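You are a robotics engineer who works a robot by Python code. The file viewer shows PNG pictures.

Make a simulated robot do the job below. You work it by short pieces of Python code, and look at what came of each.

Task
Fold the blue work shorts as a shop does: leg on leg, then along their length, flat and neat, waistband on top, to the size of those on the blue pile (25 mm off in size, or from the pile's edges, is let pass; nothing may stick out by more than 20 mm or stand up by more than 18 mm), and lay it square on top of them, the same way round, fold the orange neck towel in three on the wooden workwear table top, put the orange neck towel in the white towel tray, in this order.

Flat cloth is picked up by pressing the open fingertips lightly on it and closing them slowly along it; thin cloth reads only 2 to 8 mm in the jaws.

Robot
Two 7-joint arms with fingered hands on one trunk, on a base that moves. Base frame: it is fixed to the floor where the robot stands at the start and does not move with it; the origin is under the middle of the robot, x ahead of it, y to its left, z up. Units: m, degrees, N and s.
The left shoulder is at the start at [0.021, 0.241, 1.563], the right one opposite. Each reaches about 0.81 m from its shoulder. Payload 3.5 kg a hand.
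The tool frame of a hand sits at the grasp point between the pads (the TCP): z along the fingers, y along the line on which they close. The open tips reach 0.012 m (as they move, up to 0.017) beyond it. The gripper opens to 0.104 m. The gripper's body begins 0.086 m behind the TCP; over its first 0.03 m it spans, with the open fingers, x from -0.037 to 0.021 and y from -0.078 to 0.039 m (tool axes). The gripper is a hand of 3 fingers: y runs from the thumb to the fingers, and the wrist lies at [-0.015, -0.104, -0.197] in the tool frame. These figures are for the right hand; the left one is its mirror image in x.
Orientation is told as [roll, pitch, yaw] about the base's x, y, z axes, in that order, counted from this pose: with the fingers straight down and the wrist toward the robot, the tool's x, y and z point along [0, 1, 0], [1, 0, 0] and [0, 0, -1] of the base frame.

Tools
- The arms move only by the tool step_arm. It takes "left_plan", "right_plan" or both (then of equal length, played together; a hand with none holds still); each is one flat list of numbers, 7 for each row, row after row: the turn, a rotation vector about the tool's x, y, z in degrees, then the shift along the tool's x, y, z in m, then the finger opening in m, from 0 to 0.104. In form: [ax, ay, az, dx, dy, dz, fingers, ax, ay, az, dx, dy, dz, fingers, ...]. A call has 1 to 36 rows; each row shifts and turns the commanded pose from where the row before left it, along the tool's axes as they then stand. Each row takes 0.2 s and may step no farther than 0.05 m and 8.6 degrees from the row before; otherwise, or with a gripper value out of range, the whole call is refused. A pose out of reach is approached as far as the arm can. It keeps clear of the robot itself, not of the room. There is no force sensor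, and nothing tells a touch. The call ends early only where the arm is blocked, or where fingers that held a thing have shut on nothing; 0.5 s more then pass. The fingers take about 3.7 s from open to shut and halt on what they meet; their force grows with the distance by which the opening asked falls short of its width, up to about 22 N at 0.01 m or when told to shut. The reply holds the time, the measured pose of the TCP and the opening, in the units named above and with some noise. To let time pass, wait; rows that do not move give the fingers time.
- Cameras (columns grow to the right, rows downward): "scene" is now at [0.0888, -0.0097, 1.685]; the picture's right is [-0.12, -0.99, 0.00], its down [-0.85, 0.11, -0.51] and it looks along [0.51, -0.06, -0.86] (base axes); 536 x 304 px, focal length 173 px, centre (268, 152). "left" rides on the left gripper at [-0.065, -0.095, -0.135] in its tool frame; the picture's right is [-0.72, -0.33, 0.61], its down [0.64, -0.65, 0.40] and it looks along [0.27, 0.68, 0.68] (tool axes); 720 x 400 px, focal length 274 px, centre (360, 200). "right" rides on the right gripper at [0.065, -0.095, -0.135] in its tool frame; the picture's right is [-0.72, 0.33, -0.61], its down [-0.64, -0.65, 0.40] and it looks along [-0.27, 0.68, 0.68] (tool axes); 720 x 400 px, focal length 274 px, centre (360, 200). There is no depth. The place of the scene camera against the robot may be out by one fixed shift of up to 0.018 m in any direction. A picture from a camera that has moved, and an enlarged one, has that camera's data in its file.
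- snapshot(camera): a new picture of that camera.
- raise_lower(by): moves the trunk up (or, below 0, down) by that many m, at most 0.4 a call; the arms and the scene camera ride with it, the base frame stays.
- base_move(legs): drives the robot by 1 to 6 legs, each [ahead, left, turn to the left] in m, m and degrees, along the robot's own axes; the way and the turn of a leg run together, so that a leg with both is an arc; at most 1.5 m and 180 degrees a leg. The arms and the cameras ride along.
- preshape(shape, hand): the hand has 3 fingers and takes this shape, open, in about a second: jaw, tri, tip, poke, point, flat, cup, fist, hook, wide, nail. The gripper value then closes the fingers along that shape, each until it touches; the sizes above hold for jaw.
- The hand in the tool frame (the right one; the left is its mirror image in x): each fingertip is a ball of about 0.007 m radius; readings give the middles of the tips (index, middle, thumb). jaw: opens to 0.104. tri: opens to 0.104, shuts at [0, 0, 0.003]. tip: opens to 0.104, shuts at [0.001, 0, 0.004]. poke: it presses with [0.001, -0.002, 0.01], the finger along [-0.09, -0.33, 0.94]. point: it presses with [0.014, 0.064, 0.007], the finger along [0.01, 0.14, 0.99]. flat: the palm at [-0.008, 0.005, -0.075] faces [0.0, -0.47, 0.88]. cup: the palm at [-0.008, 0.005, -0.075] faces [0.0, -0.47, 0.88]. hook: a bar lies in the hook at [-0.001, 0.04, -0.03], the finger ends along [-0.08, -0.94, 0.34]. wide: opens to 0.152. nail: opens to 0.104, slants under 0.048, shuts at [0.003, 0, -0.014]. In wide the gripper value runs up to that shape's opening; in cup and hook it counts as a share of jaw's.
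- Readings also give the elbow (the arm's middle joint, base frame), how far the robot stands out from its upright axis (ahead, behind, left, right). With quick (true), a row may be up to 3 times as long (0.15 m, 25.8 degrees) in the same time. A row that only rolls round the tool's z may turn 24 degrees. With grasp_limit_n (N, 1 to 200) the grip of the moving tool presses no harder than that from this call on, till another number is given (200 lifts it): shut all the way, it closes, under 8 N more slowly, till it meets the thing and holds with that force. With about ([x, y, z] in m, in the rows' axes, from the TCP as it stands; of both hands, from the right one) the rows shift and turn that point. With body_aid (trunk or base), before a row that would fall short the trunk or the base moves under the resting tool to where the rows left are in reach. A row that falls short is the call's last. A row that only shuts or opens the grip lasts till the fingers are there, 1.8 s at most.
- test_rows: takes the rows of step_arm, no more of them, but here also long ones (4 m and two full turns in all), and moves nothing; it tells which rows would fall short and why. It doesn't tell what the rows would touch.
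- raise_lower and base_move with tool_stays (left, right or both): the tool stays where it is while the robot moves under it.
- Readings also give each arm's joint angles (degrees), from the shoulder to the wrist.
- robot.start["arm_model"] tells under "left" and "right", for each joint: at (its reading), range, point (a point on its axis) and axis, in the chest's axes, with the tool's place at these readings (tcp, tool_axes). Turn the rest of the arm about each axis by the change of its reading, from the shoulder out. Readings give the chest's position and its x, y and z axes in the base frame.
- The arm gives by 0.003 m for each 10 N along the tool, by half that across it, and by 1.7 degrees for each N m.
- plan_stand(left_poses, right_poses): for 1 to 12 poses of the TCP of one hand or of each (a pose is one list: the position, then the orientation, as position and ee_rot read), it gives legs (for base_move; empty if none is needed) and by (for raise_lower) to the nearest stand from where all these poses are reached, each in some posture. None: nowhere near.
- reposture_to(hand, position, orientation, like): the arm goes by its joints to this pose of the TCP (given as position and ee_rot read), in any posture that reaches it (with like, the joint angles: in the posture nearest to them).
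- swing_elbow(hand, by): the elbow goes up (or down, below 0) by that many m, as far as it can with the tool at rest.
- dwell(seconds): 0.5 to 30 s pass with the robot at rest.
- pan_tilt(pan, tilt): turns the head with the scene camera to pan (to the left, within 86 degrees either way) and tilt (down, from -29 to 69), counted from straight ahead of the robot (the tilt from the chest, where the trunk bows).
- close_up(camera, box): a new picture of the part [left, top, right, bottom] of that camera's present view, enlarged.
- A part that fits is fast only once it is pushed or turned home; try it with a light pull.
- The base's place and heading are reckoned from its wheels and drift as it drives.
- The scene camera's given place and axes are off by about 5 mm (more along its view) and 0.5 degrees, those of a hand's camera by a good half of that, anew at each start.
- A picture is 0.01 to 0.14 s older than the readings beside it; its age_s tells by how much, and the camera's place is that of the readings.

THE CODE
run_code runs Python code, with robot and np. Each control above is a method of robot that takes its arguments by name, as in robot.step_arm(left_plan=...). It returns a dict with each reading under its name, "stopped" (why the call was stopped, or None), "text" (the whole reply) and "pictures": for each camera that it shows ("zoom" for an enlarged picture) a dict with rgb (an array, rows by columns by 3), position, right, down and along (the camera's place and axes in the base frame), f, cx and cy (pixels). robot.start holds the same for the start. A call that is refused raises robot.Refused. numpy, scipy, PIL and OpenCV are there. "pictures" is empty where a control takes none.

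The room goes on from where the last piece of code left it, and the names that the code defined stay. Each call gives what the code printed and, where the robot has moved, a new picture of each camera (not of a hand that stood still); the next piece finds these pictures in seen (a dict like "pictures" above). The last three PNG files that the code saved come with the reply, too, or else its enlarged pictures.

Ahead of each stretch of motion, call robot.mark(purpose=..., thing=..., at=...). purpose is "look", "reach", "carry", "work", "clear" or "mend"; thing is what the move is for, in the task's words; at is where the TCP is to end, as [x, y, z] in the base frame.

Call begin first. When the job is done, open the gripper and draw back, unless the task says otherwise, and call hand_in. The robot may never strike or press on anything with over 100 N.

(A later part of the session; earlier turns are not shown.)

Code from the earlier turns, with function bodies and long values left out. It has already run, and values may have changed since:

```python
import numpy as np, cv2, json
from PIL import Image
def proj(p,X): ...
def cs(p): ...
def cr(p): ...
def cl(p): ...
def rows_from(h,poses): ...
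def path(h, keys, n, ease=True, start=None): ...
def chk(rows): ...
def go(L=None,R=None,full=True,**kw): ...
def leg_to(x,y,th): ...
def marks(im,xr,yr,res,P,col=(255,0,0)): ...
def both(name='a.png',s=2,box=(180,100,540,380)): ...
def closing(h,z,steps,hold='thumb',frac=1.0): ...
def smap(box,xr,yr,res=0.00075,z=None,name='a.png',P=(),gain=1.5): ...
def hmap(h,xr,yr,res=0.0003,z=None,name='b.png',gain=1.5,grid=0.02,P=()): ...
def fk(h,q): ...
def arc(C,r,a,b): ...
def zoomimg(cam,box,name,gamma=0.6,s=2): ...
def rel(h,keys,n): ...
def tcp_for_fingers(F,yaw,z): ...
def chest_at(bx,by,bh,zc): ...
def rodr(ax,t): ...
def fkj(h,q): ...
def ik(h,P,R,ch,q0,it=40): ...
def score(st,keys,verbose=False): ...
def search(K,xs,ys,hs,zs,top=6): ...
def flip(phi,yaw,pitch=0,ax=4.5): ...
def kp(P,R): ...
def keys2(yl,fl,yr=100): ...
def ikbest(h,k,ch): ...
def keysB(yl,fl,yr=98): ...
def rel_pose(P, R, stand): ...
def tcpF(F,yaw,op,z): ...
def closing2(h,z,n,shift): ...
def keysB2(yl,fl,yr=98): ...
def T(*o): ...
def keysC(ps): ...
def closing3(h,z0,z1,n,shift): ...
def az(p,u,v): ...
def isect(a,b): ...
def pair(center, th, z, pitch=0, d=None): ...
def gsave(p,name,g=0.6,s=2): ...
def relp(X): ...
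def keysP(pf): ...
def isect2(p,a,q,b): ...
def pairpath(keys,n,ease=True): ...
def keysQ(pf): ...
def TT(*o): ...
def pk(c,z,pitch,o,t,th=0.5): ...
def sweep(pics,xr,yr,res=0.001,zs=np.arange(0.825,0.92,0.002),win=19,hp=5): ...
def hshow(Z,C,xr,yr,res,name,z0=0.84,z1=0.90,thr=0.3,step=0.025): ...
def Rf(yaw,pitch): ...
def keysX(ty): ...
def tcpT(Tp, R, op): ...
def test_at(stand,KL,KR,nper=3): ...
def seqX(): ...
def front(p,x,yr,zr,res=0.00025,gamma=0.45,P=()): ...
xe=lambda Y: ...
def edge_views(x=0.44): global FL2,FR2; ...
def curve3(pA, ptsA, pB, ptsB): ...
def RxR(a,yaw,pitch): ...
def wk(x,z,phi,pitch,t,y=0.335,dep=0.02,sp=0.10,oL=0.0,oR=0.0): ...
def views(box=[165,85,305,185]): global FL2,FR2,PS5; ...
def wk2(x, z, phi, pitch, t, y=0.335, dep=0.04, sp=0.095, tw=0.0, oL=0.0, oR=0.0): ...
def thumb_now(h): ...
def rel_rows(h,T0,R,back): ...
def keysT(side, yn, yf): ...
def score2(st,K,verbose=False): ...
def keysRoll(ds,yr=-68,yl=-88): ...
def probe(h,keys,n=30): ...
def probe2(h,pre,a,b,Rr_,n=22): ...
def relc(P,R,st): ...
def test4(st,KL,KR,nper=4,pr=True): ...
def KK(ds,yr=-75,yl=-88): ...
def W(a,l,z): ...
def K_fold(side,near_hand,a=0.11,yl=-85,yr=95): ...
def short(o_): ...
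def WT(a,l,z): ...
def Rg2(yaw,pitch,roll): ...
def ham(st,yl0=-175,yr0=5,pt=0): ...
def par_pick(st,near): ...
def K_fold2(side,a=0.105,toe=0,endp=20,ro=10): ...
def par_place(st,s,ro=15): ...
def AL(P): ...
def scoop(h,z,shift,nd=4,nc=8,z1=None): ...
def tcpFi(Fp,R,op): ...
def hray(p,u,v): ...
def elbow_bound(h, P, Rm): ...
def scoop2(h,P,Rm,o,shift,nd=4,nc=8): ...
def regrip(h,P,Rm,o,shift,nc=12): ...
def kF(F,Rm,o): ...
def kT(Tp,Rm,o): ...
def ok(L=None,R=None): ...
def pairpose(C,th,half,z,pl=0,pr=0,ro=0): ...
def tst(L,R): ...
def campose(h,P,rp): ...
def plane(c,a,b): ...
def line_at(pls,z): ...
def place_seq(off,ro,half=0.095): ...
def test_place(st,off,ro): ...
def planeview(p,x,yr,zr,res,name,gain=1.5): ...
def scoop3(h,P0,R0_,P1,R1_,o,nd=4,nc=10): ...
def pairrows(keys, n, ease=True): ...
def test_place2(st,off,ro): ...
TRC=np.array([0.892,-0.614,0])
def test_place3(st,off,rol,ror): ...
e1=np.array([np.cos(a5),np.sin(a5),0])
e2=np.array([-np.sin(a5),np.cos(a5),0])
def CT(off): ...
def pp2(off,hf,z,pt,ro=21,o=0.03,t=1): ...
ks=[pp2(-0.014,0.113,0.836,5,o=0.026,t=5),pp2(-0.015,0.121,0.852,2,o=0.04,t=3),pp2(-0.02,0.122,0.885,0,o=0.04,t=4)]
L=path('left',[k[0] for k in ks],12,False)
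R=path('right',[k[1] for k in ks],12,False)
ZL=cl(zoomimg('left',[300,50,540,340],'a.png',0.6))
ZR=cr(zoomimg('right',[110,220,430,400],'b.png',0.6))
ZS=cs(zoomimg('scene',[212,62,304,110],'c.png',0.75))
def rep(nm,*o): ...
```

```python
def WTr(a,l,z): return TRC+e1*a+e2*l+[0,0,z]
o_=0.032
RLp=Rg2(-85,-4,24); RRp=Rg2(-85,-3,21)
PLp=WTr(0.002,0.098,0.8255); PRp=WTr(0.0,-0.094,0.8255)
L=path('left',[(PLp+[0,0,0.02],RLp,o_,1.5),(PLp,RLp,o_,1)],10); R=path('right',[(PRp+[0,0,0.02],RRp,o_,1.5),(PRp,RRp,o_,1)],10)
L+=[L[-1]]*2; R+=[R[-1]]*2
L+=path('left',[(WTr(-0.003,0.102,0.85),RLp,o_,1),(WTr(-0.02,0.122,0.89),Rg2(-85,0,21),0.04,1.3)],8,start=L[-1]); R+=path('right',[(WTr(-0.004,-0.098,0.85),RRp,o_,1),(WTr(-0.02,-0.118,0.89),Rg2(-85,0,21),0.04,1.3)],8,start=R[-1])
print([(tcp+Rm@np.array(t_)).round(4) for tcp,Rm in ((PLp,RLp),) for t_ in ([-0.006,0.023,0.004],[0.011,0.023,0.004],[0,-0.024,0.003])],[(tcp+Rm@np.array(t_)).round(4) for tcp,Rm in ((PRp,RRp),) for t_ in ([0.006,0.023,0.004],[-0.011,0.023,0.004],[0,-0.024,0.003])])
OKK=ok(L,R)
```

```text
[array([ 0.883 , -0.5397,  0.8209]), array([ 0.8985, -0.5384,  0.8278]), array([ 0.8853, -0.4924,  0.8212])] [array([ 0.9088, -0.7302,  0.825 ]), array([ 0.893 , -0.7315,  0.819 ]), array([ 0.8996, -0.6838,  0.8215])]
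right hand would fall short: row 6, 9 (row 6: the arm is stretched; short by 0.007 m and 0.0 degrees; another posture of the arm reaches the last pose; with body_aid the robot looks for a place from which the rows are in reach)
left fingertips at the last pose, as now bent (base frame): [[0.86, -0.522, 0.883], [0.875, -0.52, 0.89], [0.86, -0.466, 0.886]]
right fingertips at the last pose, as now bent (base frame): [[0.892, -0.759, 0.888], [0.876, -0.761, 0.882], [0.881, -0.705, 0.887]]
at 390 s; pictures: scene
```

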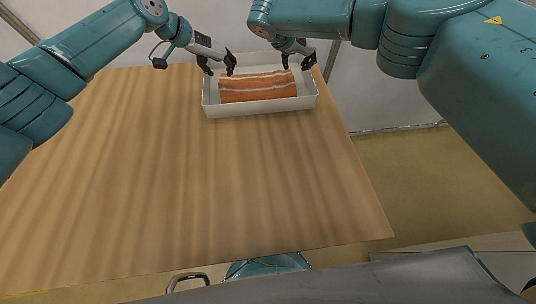

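```python
RRp=Rg2(-85,1,26); PRp=WTr(0.0,-0.095,0.8265)
R=path('right',[(PRp+[0,0,0.02],RRp,o_,1.5),(PRp,RRp,o_,1)],10); R+=[R[-1]]*2
R+=path('right',[(WTr(-0.004,-0.099,0.85),RRp,o_,1),(WTr(-0.02,-0.118,0.89),Rg2(-85,0,22),0.04,1.3)],8,start=R[-1])
print([(PRp+RRp@np.array(t_)).round(4) for t_ in ([0.006,0.023,0.004],[-0.011,0.023,0.004],[0,-0.024,0.003])])
if ok(L,R):
    robot.mark(purpose='work',thing='orange neck towel',at=[round(float(v),3) for v in PLp])
    r=go(L,R)
    ZL=cl(zoomimg('left',[300,50,540,340],'a.png',0.6)); ZR=cr(zoomimg('right',[110,220,430,400],'b.png',0.6)); ZS=cs(zoomimg('scene',[212,62,304,110],'c.png',0.75))
```

```text
[array([ 0.9096, -0.7308,  0.8252]), array([ 0.8944, -0.7322,  0.8177]), array([ 0.8993, -0.6846,  0.8242])]
every row is in reach
left fingertips at the last pose, as now bent (base frame): [[0.86, -0.522, 0.883], [0.875, -0.52, 0.89], [0.86, -0.466, 0.886]]
right fingertips at the last pose, as now bent (base frame): [[0.892, -0.76, 0.888], [0.877, -0.761, 0.882], [0.882, -0.705, 0.887]]
t 394.8 stopped None
  left [0.8615, -0.4947, 0.889] [21.0, -0.2, -84.8] open 0.0398 elbow [0.535, -0.292, 1.071] q [89.7, 16.2, -72.9, 50.5, 97.3, -58.4, -71.1]
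     tips [[-0.0053, 0.0279, 0.0041], [0.0106, 0.0269, 0.0034], [0.0003, -0.0268, 0.0027]] cmd [ 0.8614 -0.4942  0.89  ]
  right [0.883, -0.7331, 0.8899] [22.0, 0.2, -84.9] open 0.0388 elbow [0.592, -0.836, 1.103] q [98.2, 6.9, -96.5, 53.3, 52.1, -97.4, 143.8]
     tips [[0.0061, 0.0276, 0.004], [-0.011, 0.0273, 0.0045], [-0.0008, -0.0273, 0.0038]] cmd [ 0.8824 -0.7333  0.89  ]
  base [0.1765, -0.6228, 5.4] out [0.71, 0.24, 0.37, 0.32] chest [0.2498, -0.6165, 1.1277] [0.9764, 0.085, -0.1987] travel [-0.222, 0.532]
at 395 s; pictures: scene, right, left, a.png, b.png, c.png
```

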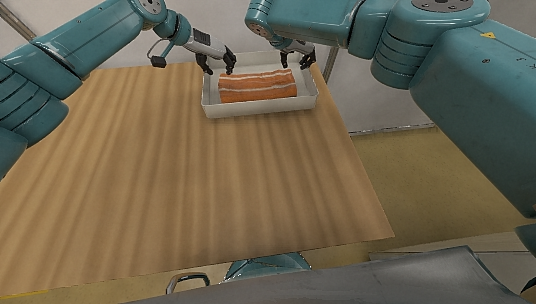

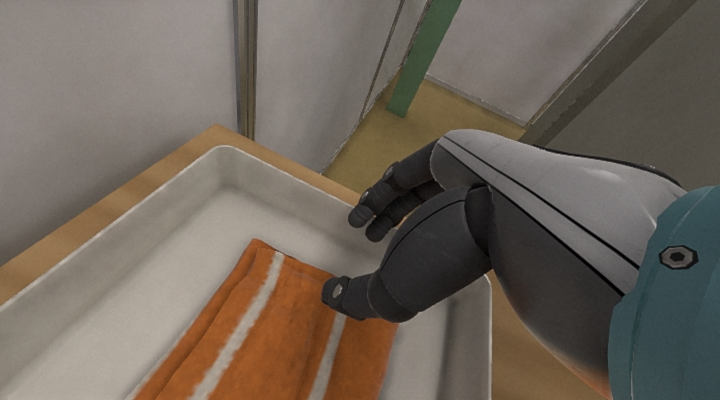

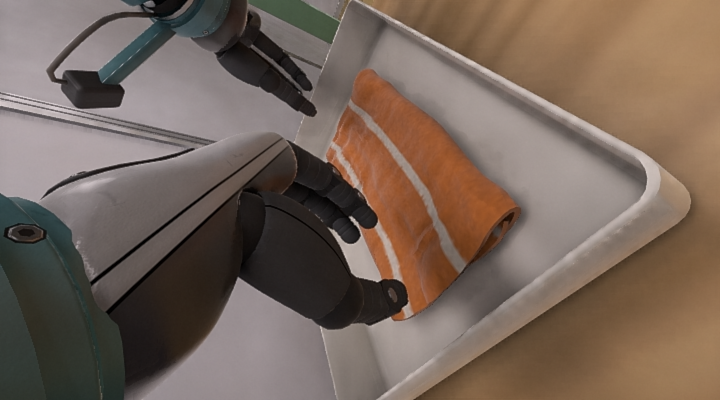

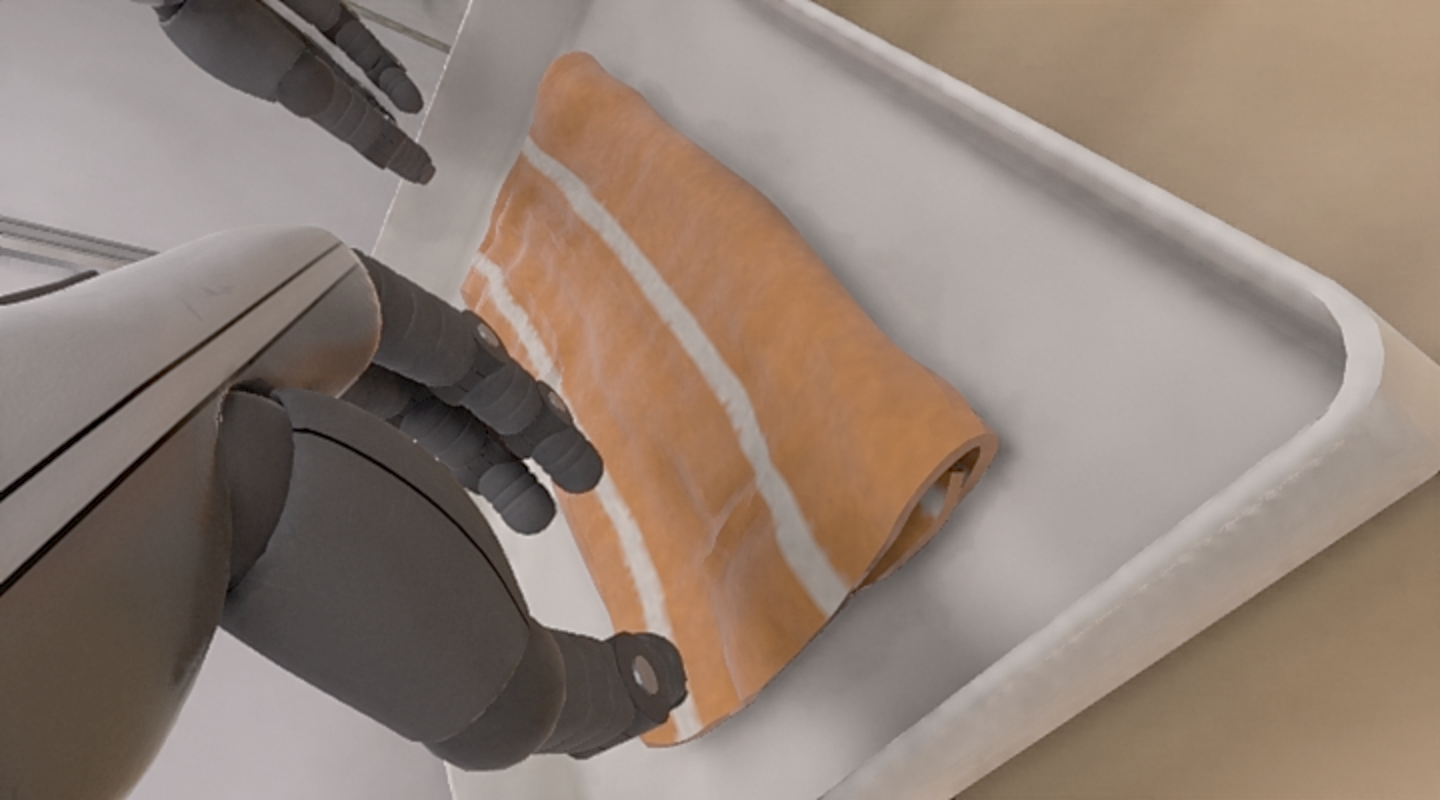

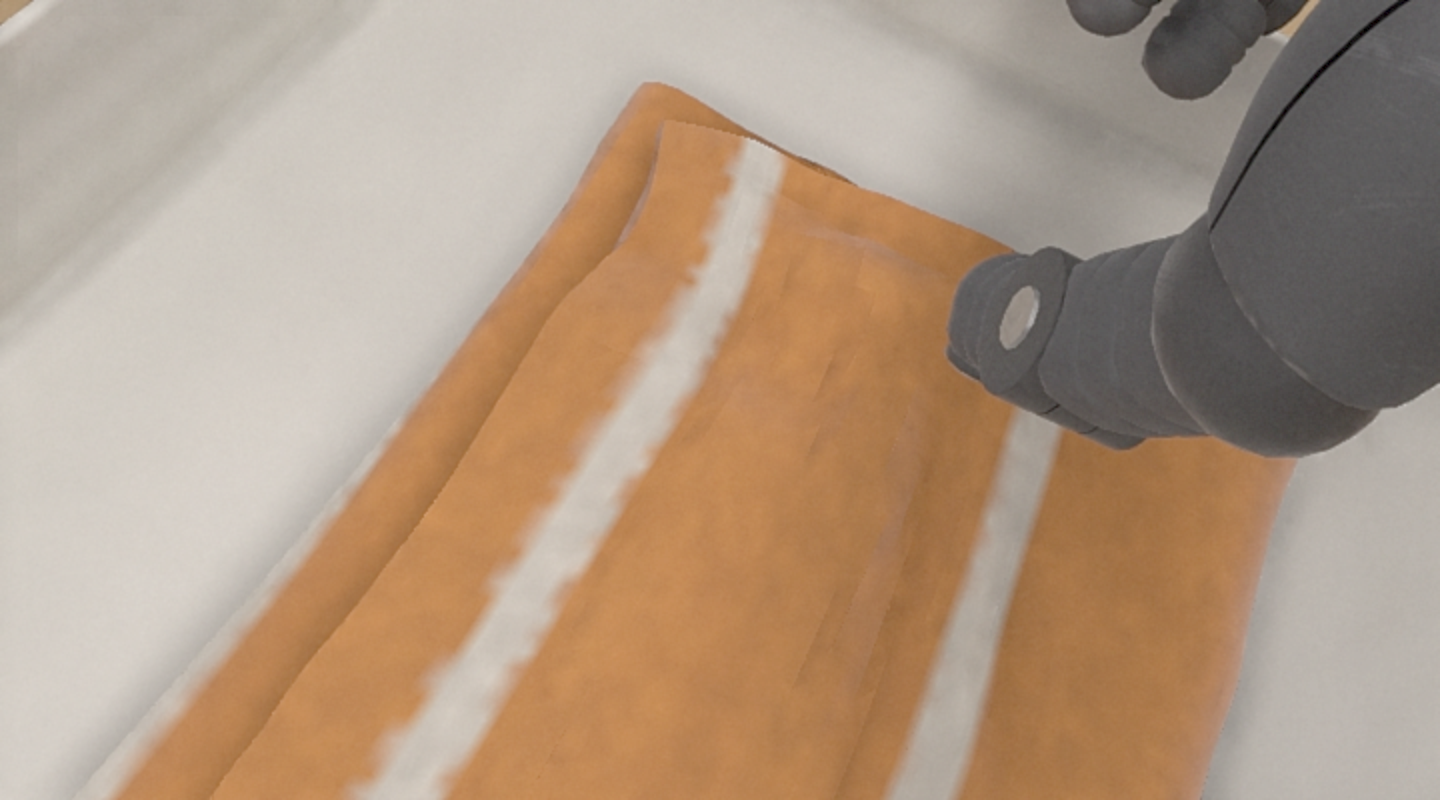

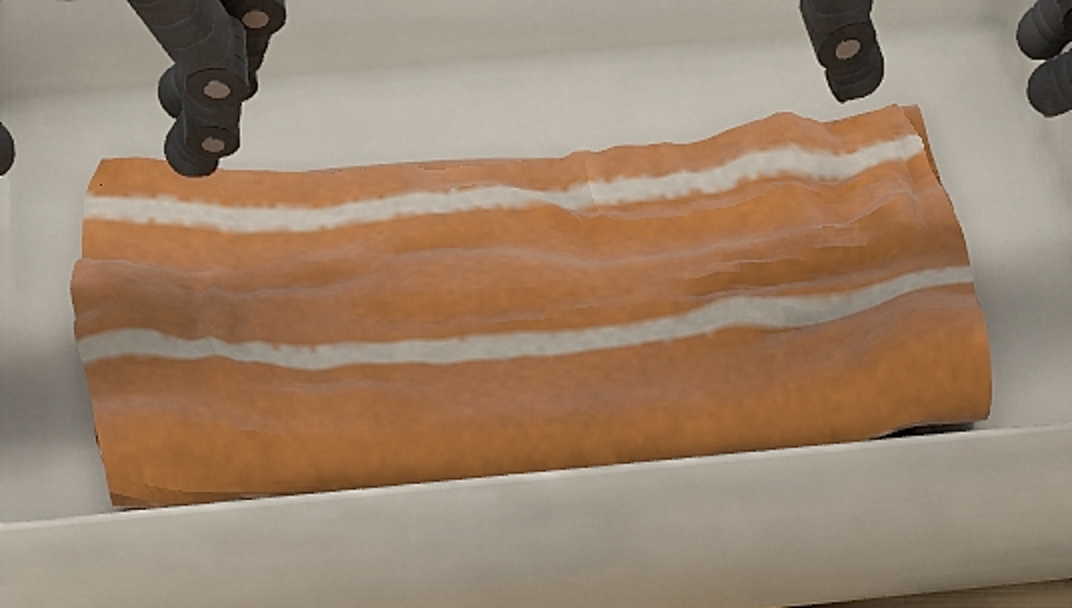

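```python
rep('left stripe6',(ZL,840,607),(ZS,80,349))
rep('left hump',(ZL,752,700),(ZS,75,262))
rep('left far corner',(ZL,648,745),(ZS,104,159))
rep('right stripe6',(ZL,526,146),(ZS,970,274))
rep('right top corner',(ZR,666,122),(ZS,897,105))
rep('right edge bump',(ZR,565,297),(ZS,783,114))
def planeview2(p,l,ar,zr,res,gain=1.5):
    As=np.arange(ar[0],ar[1],res); zs=np.arange(zr[1],zr[0],-res); A_,Z_=np.meshgrid(As,zs); Wp=TRC+A_[...,None]*e1+l*e2; Wp[...,2]=Z_
    uv=proj(p,Wp).astype(np.float32)-0.5; im=np.clip(cv2.remap(p['rgb'],uv[...,0],uv[...,1],cv2.INTER_CUBIC).astype(float)*gain,0,255).astype(np.uint8)
    for gz in np.arange(0.80,zr[1],0.01):
        rr_=int((zr[1]-gz)/res); cv2.line(im,(0,rr_),(im.shape[1],rr_),(255,255,255),1); cv2.putText(im,'%.2f'%gz,(2,rr_-2),0,0.4,(255,255,0),1)
    return im
ZL2=cl(zoomimg('left',[450,180,540,280],'b.png',0.55)); ZS2=cs(zoomimg('scene',[212,84,252,108],'c.png',0.7))
Image.fromarray(np.vstack([planeview2(ZL,0.136,(-0.10,0.07),(0.79,0.86),0.0002),planeview2(ZL,-0.126,(-0.10,0.07),(0.79,0.86),0.0002)])).save('a.png')
```

```text
left stripe6 a -0.028 l 0.140 z 0.824 [[-2.7, -0.3], [-0.9, 2.0]]
left hump a 0.013 l 0.142 z 0.823 [[-2.2, -0.1], [-0.5, 1.9]]
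left far corner a 0.055 l 0.132 z 0.828 [[-2.1, 0.2], [-0.2, 2.2]]
right stripe6 a -0.032 l -0.128 z 0.825 [[-0.4, 0.1], [-0.1, 0.6]]
right top corner a 0.049 l -0.121 z 0.827 [[1.1, -2.3], [-1.3, 0.7]]
right edge bump a 0.044 l -0.084 z 0.832 [[-0.5, 0.7], [0.3, -0.1]]
at 395 s; pictures: b.png, c.png, a.png
```

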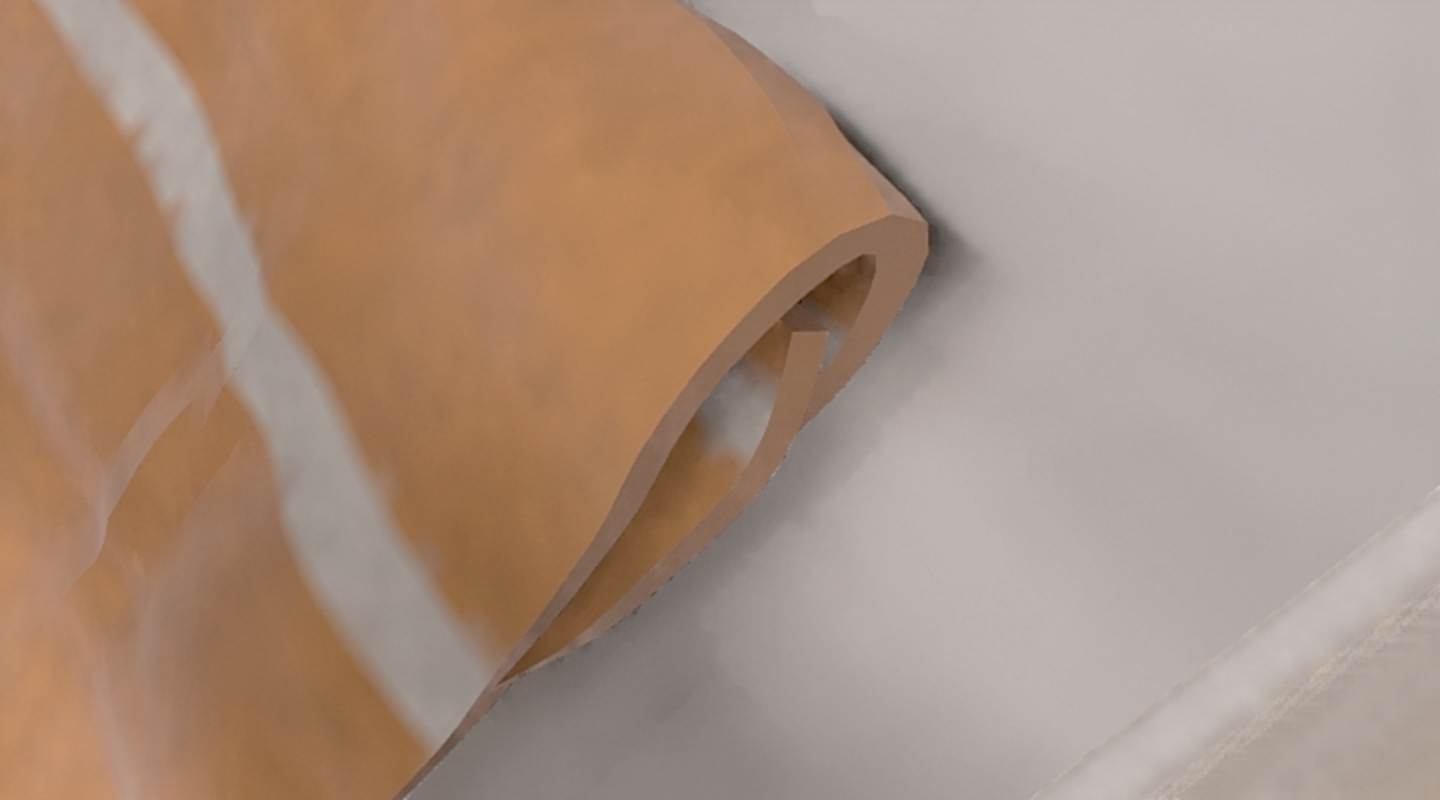

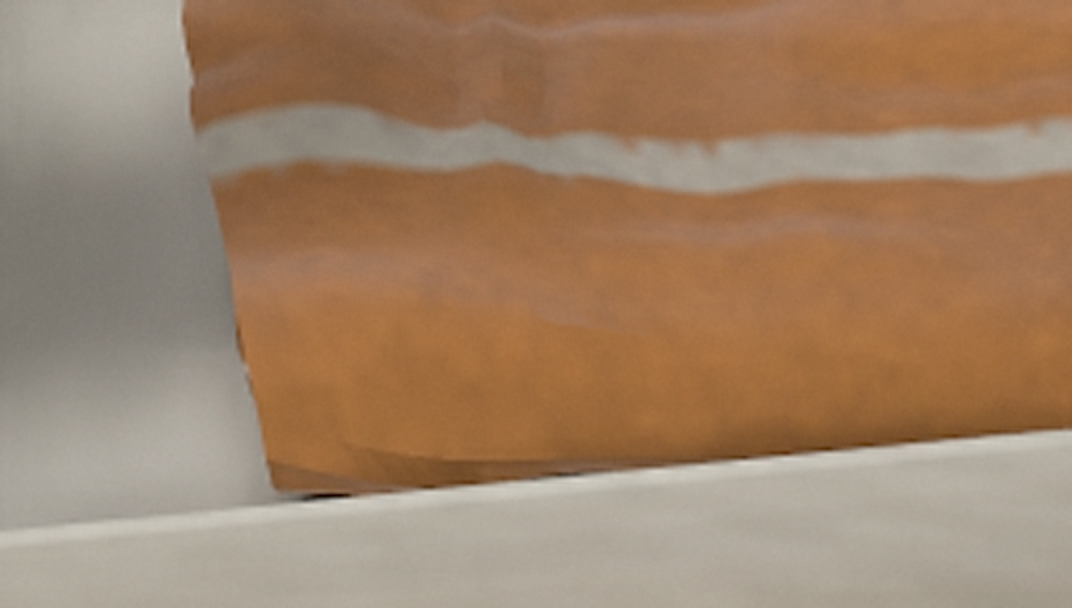

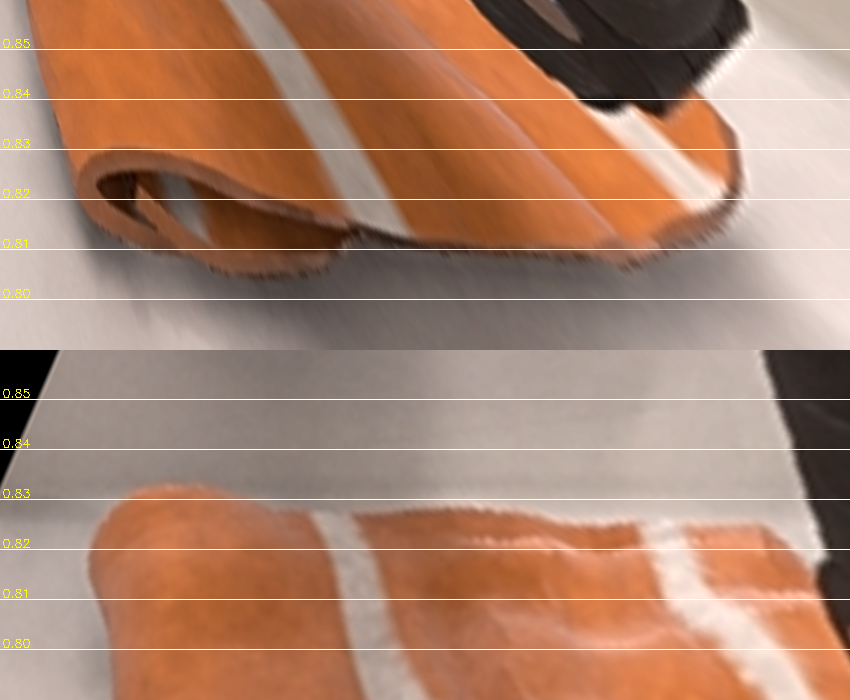

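```python
L=path('left',[((0.83,-0.48,0.935),Rg2(-78,-4,17),0.065),((0.72,-0.44,0.98),Rg2(-55,-15,5),0.104)],14)
R=path('right',[((0.85,-0.735,0.935),Rg2(-75,-4,18),0.065),((0.74,-0.74,0.98),Rg2(-40,-18,5),0.104)],14)
print(chk(rows_from('left',L)),chk(rows_from('right',R)),[elbow_bound('right',p_,r_).tolist() for p_,r_,o_ in R[1::4]])
if ok(L,R):
    robot.mark(purpose='clear',thing='orange neck towel',at=[0.72,-0.44,0.98])
    r=go(L,R)
    ZS=cs(zoomimg('scene',[190,45,330,125],'c.png',0.8))
```

```text
(14, np.float64(3.38), np.float64(0.0162)) (14, np.float64(4.42), np.float64(0.017)) [[0.591, -0.856, 1.102], [0.589, -0.896, 1.123], [0.583, -0.927, 1.133], [0.579, -0.94, 1.133]]
every row is in reach
left fingertips at the last pose, as now bent (base frame): [[0.73, -0.466, 0.982], [0.744, -0.456, 0.983], [0.706, -0.419, 0.969]]
right fingertips at the last pose, as now bent (base frame): [[0.765, -0.753, 0.985], [0.754, -0.766, 0.983], [0.722, -0.723, 0.969]]
t 398.1 stopped None
  left [0.72, -0.4407, 0.979] [5.0, -15.1, -56.2] open 0.0989 elbow [0.428, -0.134, 1.086] q [87.4, 52.9, -68.5, 107.3, 89.0, -50.0, -11.1]
     tips [[-0.0075, 0.0597, 0.0025], [0.0109, 0.0595, 0.004], [-0.0001, -0.0602, 0.0017]] cmd [ 0.72 -0.44  0.98]
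  right [0.7413, -0.7401, 0.9797] [5.4, -18.2, -41.7] open 0.098 elbow [0.568, -0.921, 1.224] q [123.8, 22.4, -113.3, 113.5, 60.6, -104.4, 134.6]
     tips [[0.0058, 0.0585, 0.0034], [-0.0108, 0.0593, 0.0041], [0.0001, -0.0584, 0.0014]] cmd [ 0.74 -0.74  0.98]
  base [0.1765, -0.6228, 5.4] out [0.6, 0.24, 0.54, 0.4] chest [0.2495, -0.6166, 1.1289] [0.9766, 0.085, -0.1975] travel [-0.222, 0.532]
at 398 s; pictures: scene, right, left, c.png
```

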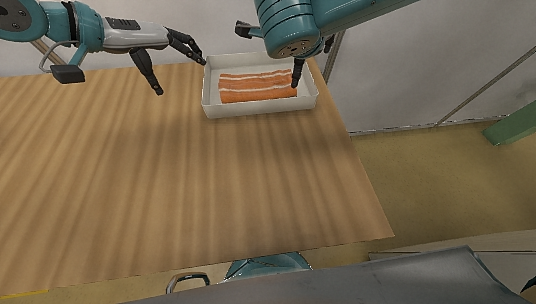

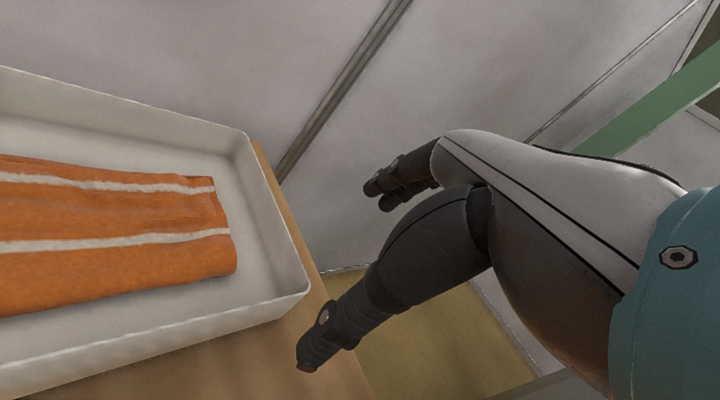

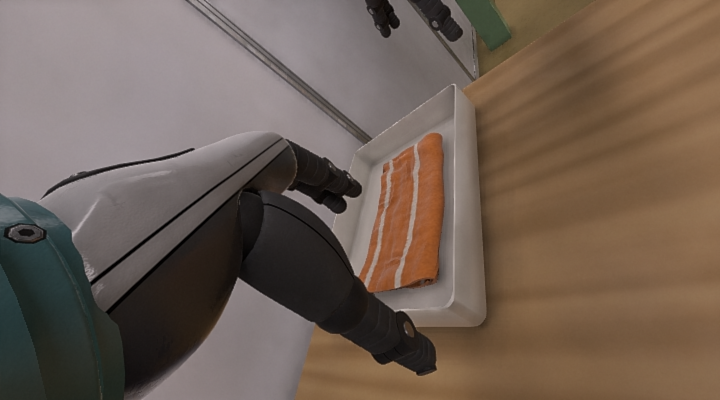

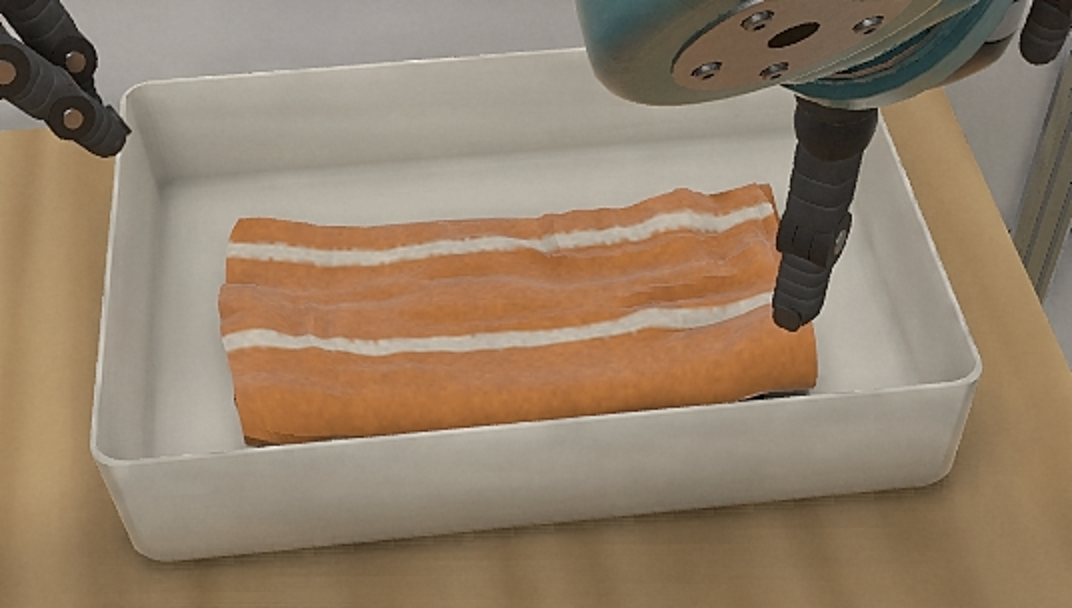

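Request:
hand_in()

```text
Handed in.
```

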